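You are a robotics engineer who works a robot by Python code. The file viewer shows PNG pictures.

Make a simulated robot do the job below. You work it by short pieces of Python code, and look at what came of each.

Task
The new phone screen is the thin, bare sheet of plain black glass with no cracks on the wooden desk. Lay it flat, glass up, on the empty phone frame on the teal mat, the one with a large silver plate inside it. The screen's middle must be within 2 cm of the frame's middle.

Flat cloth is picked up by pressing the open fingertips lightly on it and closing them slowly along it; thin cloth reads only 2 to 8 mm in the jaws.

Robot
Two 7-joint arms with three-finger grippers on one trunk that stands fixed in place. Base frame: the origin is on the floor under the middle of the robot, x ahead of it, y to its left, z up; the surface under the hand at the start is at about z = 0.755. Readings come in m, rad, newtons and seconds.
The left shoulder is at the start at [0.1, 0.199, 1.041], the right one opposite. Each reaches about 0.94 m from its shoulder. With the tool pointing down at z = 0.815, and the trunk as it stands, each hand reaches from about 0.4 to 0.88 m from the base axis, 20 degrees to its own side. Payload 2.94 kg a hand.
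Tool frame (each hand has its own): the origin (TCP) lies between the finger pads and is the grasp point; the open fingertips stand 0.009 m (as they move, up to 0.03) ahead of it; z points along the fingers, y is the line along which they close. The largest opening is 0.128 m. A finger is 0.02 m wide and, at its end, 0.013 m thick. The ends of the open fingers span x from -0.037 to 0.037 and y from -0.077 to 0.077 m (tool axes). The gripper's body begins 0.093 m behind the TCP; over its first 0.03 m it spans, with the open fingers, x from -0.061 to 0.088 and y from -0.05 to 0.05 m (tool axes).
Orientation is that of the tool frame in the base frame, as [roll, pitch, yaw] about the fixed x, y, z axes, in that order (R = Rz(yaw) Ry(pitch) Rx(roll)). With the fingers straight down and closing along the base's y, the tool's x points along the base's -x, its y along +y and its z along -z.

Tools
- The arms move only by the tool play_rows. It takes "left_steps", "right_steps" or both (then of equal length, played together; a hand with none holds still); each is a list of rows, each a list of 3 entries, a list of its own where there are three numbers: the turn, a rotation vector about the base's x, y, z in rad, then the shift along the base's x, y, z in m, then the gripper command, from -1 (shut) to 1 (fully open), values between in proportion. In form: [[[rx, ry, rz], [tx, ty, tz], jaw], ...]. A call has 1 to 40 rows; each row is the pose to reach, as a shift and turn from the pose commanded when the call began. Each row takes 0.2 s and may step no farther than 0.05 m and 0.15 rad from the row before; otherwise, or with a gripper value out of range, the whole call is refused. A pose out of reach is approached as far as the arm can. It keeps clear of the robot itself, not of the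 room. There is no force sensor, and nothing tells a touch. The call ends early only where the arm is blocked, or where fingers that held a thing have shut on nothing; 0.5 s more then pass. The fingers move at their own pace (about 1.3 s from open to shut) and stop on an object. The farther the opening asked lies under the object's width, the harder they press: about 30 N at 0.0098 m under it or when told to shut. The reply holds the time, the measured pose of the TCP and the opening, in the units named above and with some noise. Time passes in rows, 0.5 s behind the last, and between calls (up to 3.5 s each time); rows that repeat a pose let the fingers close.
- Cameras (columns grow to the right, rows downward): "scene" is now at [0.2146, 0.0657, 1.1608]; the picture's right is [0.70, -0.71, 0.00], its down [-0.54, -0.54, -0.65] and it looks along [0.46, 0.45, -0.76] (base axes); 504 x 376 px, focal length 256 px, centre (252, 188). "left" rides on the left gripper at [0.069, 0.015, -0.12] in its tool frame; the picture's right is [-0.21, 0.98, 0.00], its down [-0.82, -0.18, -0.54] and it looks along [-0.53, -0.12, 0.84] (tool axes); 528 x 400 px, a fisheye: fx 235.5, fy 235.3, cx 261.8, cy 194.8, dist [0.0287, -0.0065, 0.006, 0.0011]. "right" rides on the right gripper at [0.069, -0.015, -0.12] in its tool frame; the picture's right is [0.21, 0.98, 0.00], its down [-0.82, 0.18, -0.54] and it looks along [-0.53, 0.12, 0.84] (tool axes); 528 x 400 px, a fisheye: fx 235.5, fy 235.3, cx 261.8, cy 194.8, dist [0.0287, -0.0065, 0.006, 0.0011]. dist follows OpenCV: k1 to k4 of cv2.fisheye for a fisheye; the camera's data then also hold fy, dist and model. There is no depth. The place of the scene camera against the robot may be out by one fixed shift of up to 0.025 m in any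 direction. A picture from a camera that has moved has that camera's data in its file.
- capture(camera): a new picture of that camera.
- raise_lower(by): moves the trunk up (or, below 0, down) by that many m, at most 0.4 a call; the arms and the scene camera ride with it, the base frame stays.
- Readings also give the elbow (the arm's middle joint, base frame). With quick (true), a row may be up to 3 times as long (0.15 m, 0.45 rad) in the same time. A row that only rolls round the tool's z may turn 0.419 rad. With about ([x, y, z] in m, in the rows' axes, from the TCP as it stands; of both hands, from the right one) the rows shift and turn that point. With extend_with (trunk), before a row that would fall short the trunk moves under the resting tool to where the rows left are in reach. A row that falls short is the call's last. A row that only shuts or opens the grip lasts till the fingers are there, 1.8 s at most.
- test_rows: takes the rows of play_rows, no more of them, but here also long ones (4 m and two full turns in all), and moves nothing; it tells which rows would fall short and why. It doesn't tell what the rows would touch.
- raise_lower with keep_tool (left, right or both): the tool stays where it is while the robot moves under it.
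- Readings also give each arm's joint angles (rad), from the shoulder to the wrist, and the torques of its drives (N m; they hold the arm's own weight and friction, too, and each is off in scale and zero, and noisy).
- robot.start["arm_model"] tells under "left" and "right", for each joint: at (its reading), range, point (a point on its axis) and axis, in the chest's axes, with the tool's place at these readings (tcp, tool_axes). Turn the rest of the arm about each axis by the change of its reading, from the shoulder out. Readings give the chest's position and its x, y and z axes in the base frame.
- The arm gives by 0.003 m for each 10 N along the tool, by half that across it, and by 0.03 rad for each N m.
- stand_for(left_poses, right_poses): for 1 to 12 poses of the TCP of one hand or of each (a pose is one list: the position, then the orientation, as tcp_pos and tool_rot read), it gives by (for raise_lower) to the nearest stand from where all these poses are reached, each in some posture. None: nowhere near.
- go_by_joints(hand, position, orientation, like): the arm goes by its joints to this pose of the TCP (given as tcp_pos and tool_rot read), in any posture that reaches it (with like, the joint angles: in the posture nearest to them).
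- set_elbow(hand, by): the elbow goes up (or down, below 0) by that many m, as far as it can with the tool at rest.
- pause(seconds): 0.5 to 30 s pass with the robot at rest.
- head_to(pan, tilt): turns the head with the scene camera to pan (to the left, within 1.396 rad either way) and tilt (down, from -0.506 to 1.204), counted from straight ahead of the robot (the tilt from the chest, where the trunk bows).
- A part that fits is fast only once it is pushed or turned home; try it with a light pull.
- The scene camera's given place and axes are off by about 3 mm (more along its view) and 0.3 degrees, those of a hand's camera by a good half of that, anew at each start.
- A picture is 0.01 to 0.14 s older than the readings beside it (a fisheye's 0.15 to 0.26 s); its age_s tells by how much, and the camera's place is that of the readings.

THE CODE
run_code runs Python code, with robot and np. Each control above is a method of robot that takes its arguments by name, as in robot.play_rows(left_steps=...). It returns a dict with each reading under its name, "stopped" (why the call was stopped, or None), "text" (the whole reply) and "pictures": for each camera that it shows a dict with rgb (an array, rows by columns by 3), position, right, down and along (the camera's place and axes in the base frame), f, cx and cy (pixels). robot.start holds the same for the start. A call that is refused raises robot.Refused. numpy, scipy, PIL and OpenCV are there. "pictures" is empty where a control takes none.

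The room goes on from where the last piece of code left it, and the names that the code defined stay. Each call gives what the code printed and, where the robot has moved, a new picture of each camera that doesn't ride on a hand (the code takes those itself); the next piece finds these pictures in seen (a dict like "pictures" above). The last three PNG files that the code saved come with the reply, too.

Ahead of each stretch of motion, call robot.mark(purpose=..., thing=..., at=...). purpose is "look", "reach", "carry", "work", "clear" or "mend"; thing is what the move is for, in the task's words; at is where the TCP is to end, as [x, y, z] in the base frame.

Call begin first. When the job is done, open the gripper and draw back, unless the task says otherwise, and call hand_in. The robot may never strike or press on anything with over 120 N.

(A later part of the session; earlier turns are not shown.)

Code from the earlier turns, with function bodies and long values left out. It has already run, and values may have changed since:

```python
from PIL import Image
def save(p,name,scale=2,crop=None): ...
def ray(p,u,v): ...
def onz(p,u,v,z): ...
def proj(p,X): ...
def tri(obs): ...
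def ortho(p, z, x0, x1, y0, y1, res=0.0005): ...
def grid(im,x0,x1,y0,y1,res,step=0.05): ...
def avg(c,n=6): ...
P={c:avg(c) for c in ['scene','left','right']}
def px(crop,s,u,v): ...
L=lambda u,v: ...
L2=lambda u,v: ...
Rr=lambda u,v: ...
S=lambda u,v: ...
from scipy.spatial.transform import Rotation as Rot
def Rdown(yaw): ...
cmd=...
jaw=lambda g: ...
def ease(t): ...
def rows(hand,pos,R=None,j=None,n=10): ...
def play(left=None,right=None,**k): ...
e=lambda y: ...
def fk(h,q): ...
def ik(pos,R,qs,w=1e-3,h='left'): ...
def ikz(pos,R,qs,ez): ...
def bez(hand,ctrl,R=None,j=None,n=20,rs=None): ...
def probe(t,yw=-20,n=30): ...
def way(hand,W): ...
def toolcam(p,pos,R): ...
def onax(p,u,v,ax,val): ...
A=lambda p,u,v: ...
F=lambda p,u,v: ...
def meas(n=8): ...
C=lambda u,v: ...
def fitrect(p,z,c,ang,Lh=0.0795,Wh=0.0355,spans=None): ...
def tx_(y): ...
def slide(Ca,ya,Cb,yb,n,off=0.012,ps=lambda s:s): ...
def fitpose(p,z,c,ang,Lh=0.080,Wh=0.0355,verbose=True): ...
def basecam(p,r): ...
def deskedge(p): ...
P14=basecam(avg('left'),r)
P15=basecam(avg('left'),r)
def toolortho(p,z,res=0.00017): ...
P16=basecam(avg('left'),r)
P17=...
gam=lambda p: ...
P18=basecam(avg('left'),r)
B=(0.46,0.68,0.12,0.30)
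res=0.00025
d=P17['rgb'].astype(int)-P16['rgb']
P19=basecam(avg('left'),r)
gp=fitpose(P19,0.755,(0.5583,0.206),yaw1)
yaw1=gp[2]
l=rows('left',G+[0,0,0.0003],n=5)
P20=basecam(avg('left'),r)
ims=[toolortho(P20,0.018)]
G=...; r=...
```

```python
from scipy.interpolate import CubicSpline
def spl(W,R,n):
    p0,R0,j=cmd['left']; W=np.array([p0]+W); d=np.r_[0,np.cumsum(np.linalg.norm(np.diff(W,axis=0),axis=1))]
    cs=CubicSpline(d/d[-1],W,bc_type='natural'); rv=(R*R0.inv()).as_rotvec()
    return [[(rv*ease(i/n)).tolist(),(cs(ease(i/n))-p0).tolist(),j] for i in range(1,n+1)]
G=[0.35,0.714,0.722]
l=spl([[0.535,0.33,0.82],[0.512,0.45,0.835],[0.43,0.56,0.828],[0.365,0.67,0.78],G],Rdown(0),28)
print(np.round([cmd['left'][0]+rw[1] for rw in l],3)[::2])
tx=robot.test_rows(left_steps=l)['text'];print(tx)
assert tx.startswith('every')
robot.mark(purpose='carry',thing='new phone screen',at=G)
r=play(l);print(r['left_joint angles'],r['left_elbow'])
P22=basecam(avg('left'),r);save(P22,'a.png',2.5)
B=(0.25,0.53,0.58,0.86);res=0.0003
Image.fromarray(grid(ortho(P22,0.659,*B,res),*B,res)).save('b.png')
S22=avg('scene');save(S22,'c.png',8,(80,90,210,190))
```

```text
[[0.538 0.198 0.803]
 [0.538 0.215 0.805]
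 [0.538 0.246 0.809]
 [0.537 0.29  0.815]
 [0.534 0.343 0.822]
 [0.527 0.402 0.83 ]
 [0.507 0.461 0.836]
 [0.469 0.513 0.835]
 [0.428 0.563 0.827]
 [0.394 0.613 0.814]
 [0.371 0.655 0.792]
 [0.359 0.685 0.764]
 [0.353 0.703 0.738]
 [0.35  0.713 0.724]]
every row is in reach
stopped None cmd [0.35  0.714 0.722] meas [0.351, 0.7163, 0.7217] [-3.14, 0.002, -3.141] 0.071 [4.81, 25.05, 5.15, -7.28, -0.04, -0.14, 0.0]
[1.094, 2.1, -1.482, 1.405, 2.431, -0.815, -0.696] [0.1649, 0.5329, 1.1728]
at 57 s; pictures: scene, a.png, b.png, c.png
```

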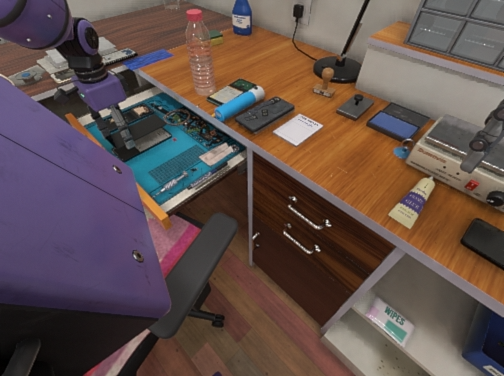

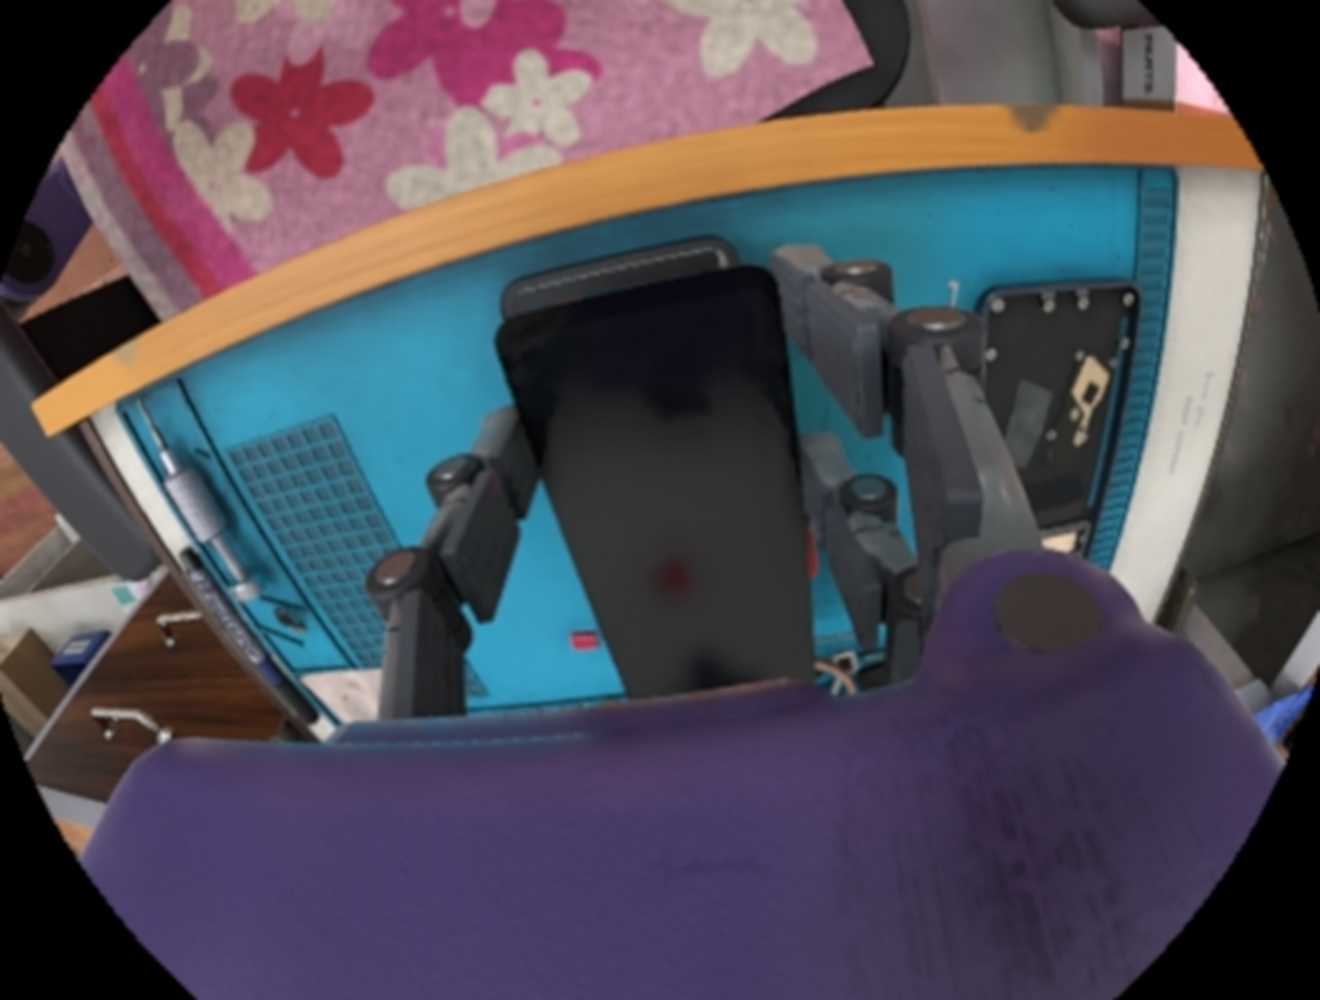

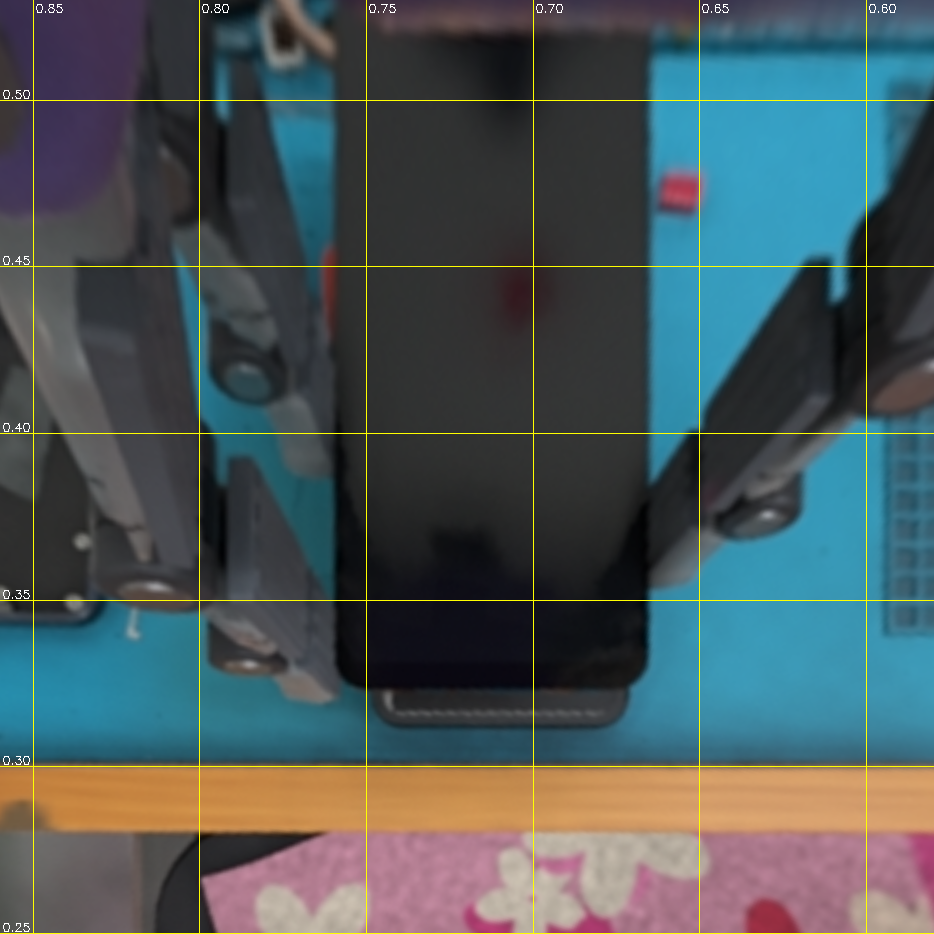

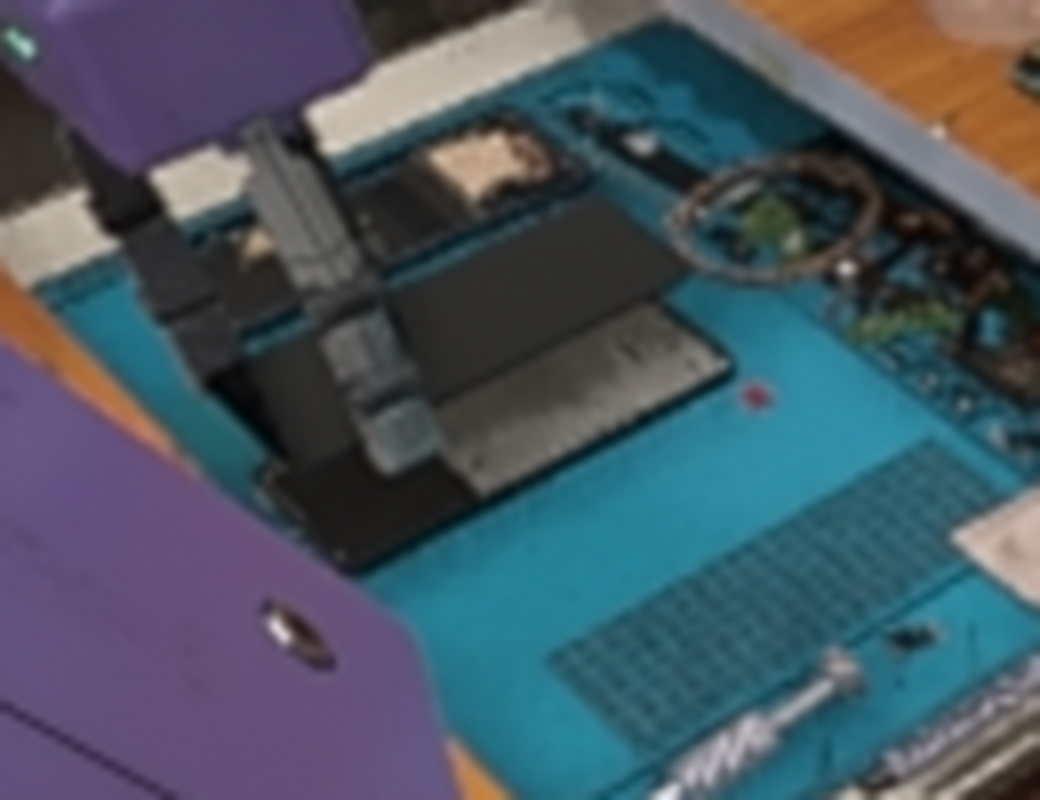

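```python
G=np.array([0.3495,0.7090,0.6945])
robot.mark(purpose='carry',thing='new phone screen',at=G.tolist())
r=play(bez('left',[[0.3495,0.709,0.71],G],n=7))
P23=basecam(avg('left'),r)
save(gam(P23),'a.png',6,(160,70,370,220))
q=dict(P23);q['rgb']=gam(P23);B=(0.28,0.50,0.63,0.80);res=0.0002
Image.fromarray(np.hstack([grid(ortho(q,z,*B,res),*B,res,0.02) for z in (0.664,r['left_tcp_pos'][2]-0.0187)])).save('b.png')
S23=avg('scene');save(S23,'c.png',8,(80,90,210,190))
```

```text
stopped None cmd [0.3495 0.709  0.6945] meas [0.348, 0.7099, 0.6956] [-3.14, 0.002, -3.139] 0.071 [4.17, 26.03, 4.9, -6.62, 0.11, -0.02, -0.04]
at 59 s; pictures: scene, a.png, b.png, c.png
```

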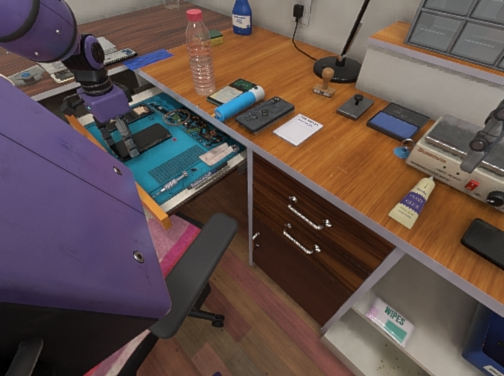

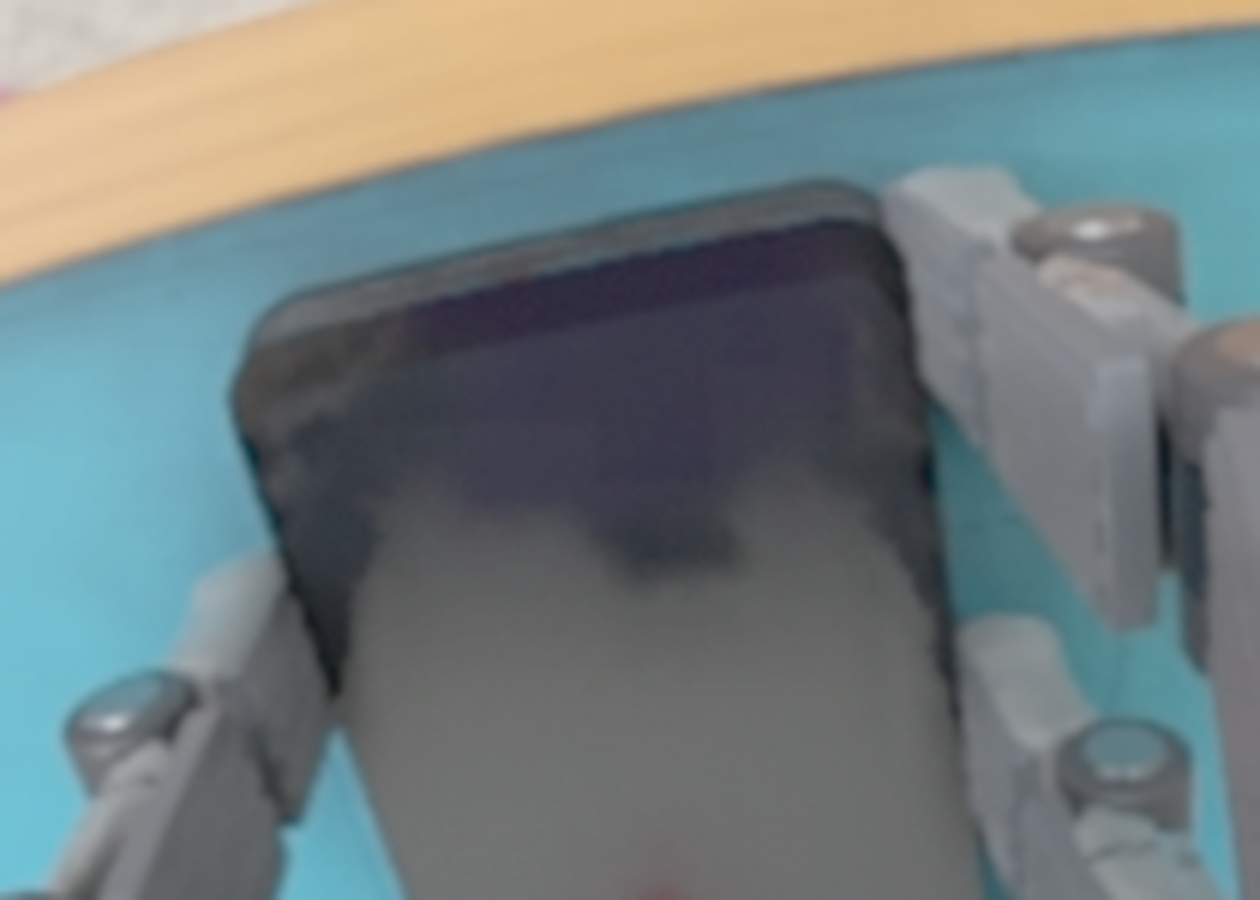

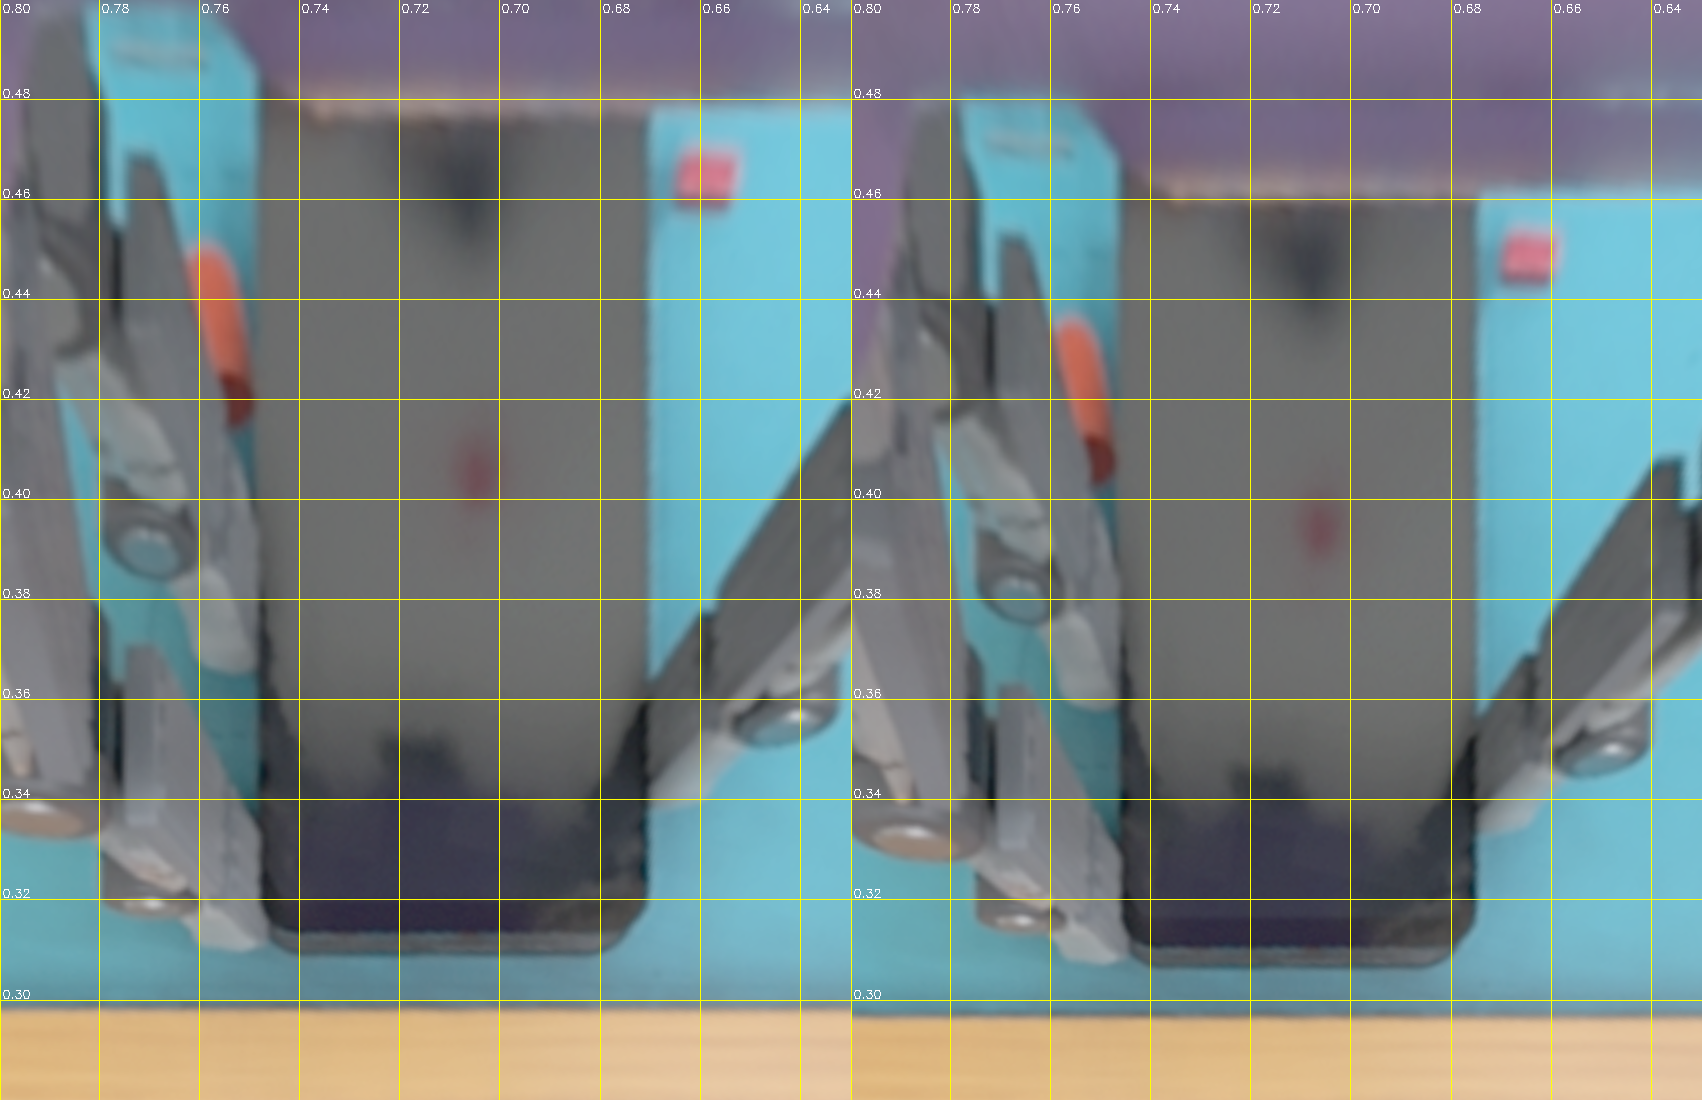

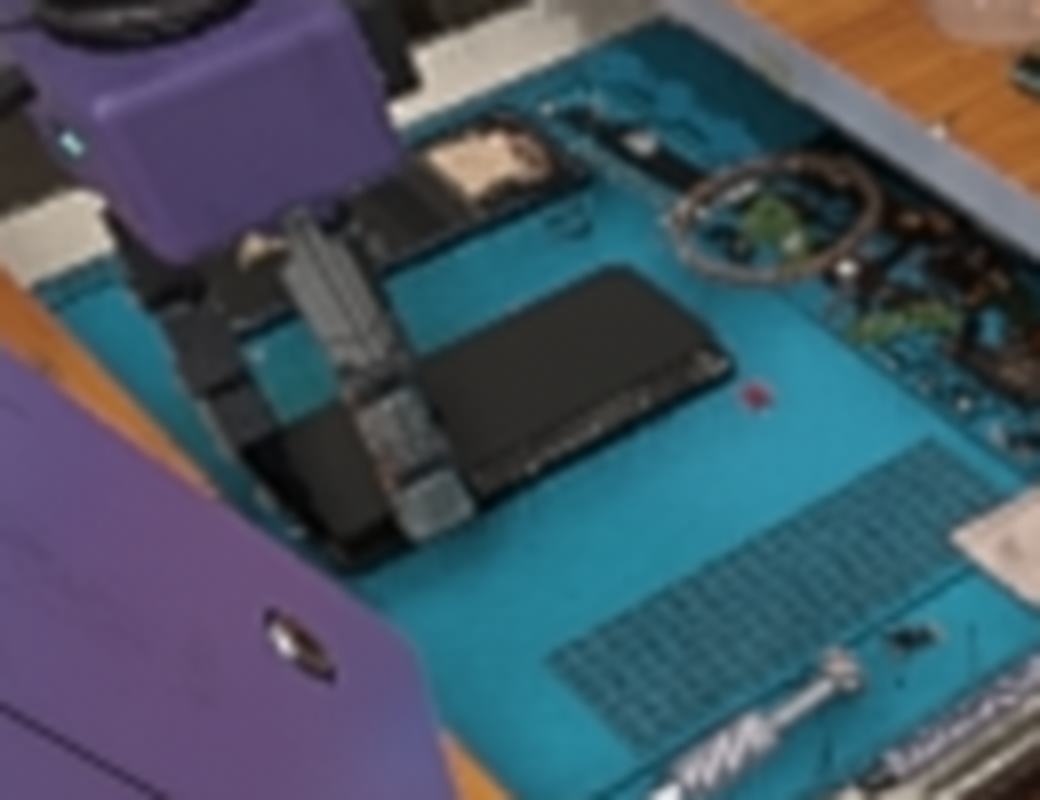

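```python
G=np.array([0.3502,0.7093,0.6922])
robot.mark(purpose='carry',thing='new phone screen',at=G.tolist())
r=play(rows('left',G,n=2))
robot.mark(purpose='clear',thing='new phone screen',at=G.tolist())
r=play([[[0,0,0],[0,0,0],jaw(0.086)]])
P24=basecam(avg('left'),r)
save(gam(P24),'a.png',5,(150,70,380,290))
S24=avg('scene');save(S24,'c.png',8,(80,90,210,190))
```

```text
stopped None cmd [0.3502 0.7093 0.6922] meas [0.3498, 0.7102, 0.6948] [-3.14, 0.002, -3.139] 0.071 [4.22, 22.97, 4.67, -6.5, -0.01, 0.34, 0.01]
stopped None cmd [0.3502 0.7093 0.6922] meas [0.3499, 0.7114, 0.6936] [-3.14, 0.002, -3.139] 0.0857 [4.42, 25.71, 4.87, -6.62, 0.03, 0.04, -0.02]
at 60 s; pictures: scene, a.png, c.png
```

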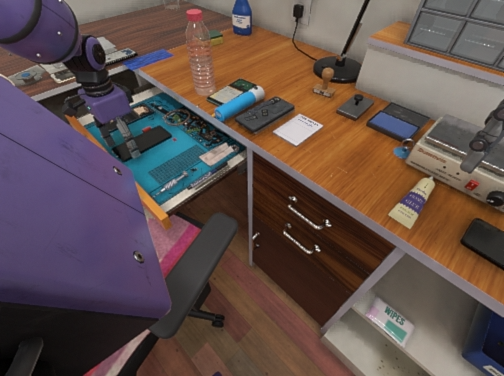

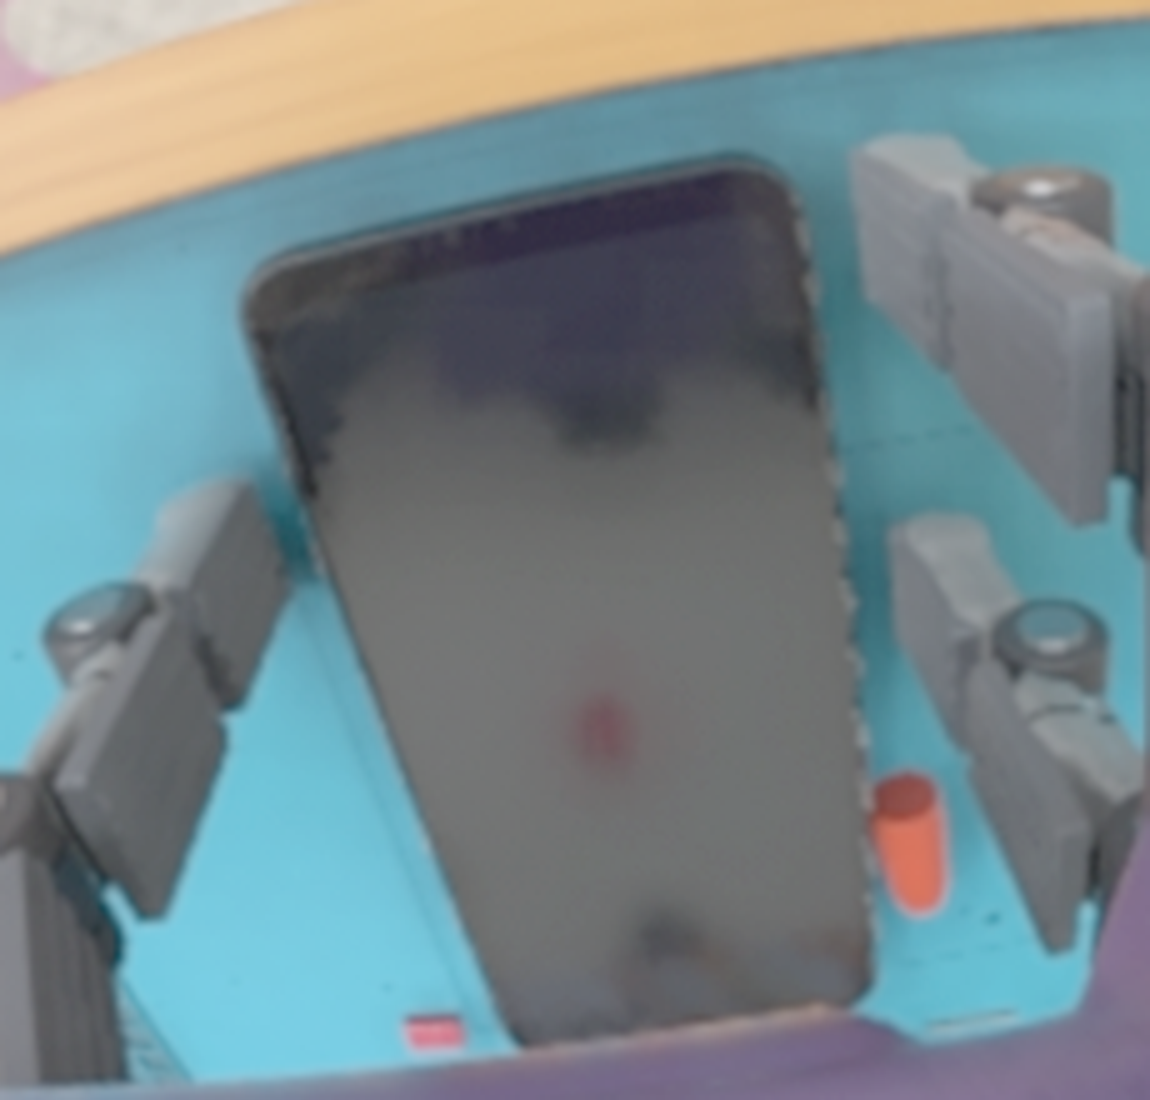

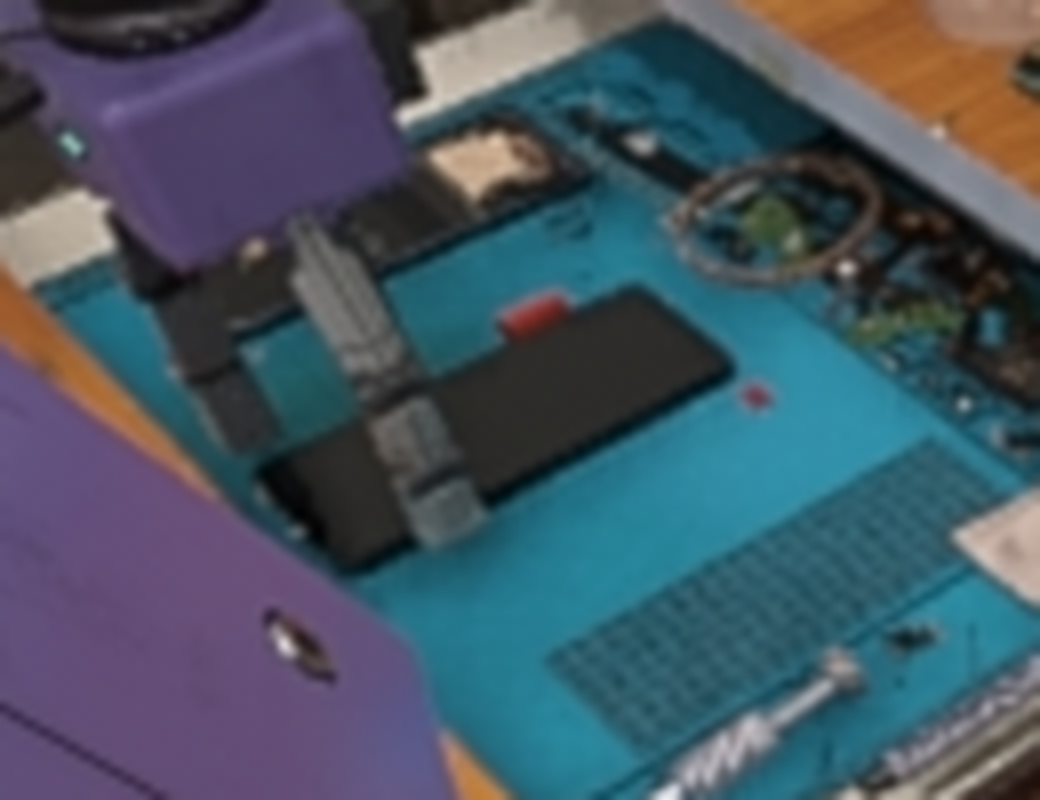

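```python
G=[0.35,0.70,0.85]
l=bez('left',[[0.3502,0.7093,0.78],G],None,1.0,8)
tx=robot.test_rows(left_steps=l)['text'];print(tx)
assert tx.startswith('every')
robot.mark(purpose='clear',thing='new phone screen',at=G)
r=play(l)
P25=basecam(avg('left'),r);save(gam(P25),'a.png',2.5)
S25=avg('scene')
B=(0.29,0.53,0.64,0.82);res=0.0003
Image.fromarray(np.hstack([grid(ortho(p,0.664,*B,res),*B,res,0.02) for p in (P['scene'],S25)])).save('b.png')
save(np.hstack([P['scene']['rgb'],S25['rgb']]),'c.png',1.8)
```

```text
every row is in reach
stopped None cmd [0.35 0.7  0.85] meas [0.35, 0.7018, 0.8489] [3.136, -0.001, -3.137] 0.1263 [3.76, 23.42, 6.83, -7.92, 0.08, -0.1, -0.07]
at 62 s; pictures: scene, a.png, b.png, c.png
```

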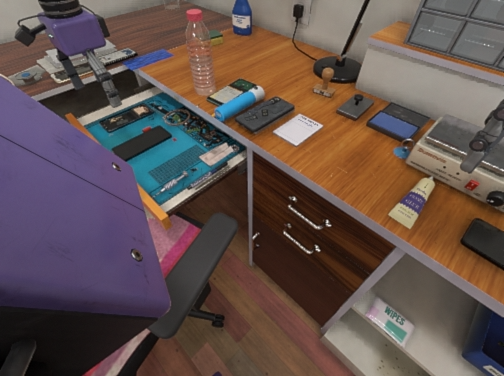

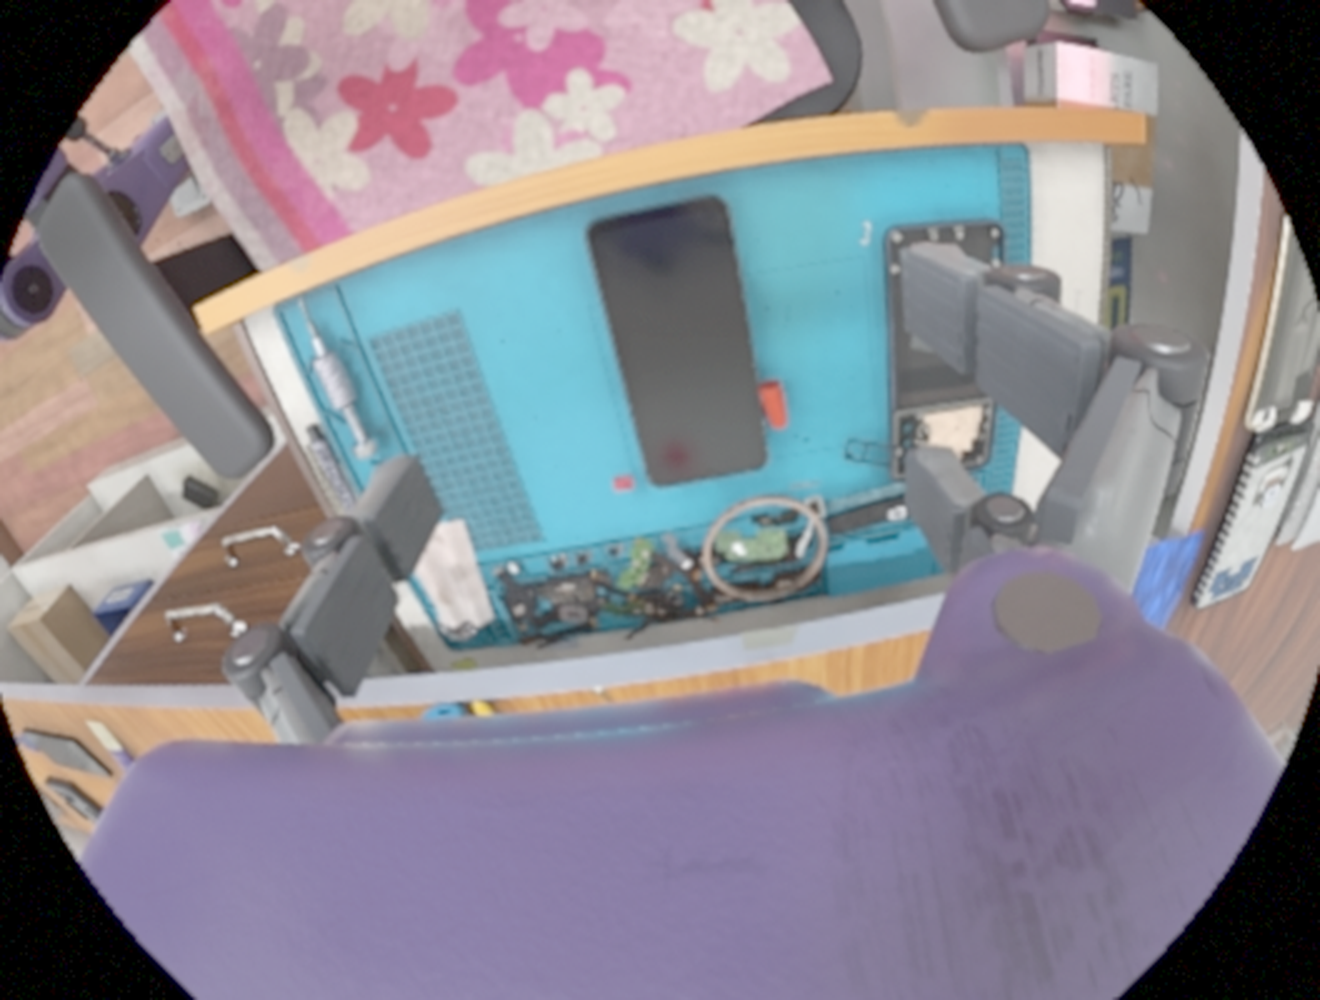

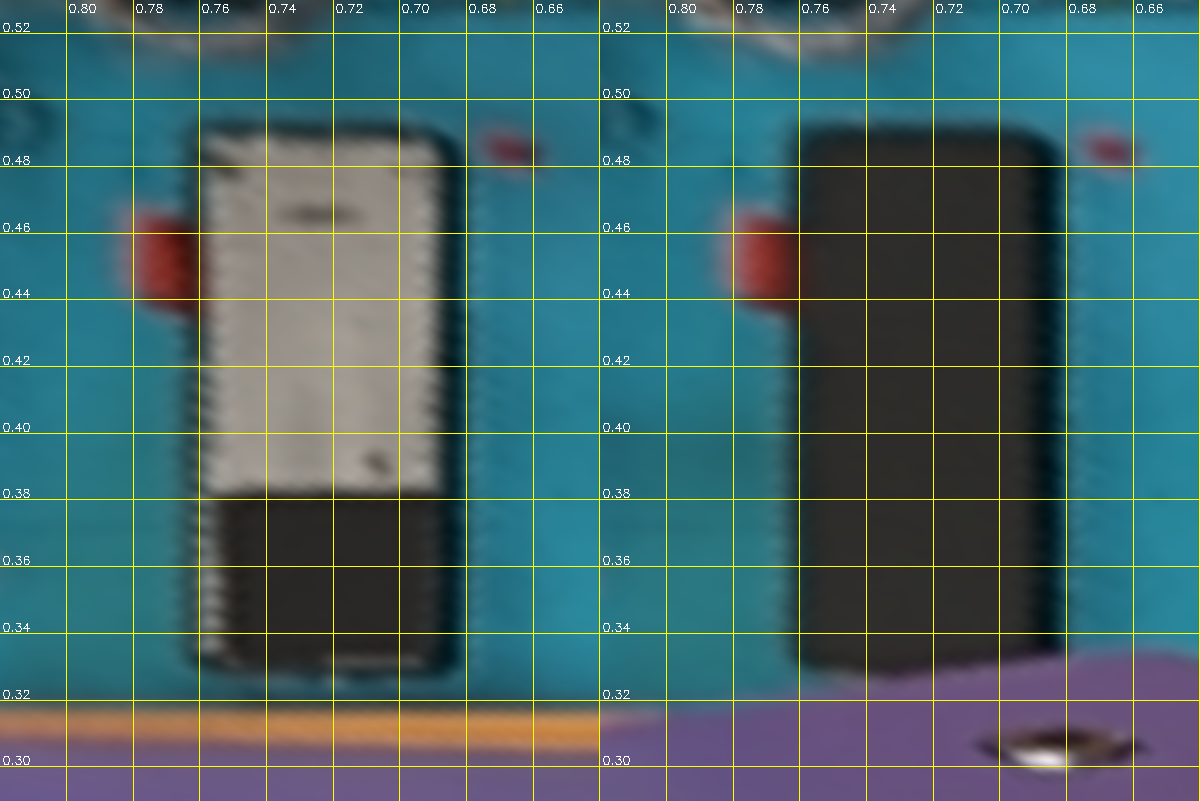

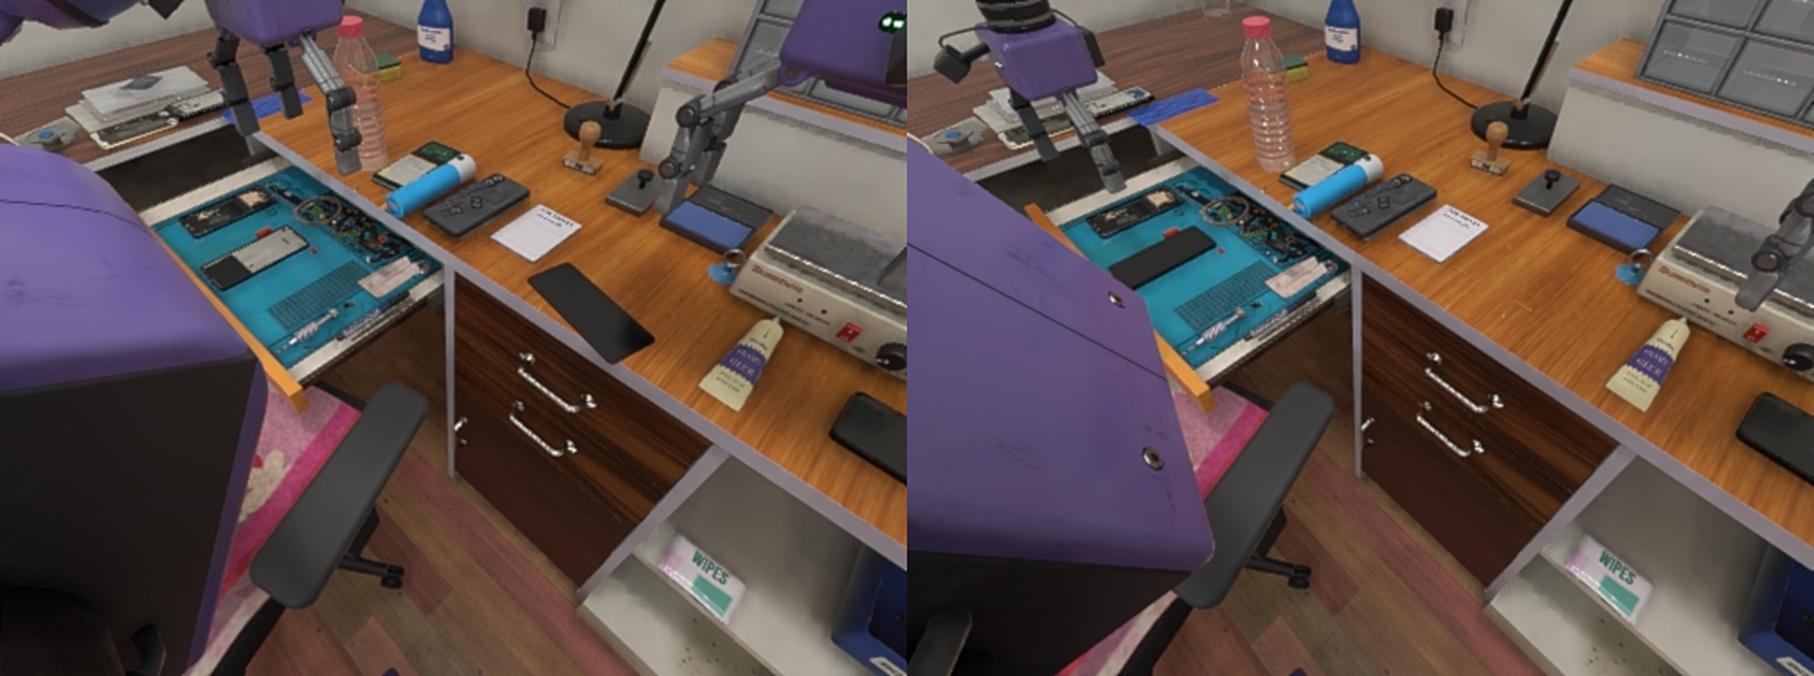

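Request:
hand_in()

```text
Handed in.
```

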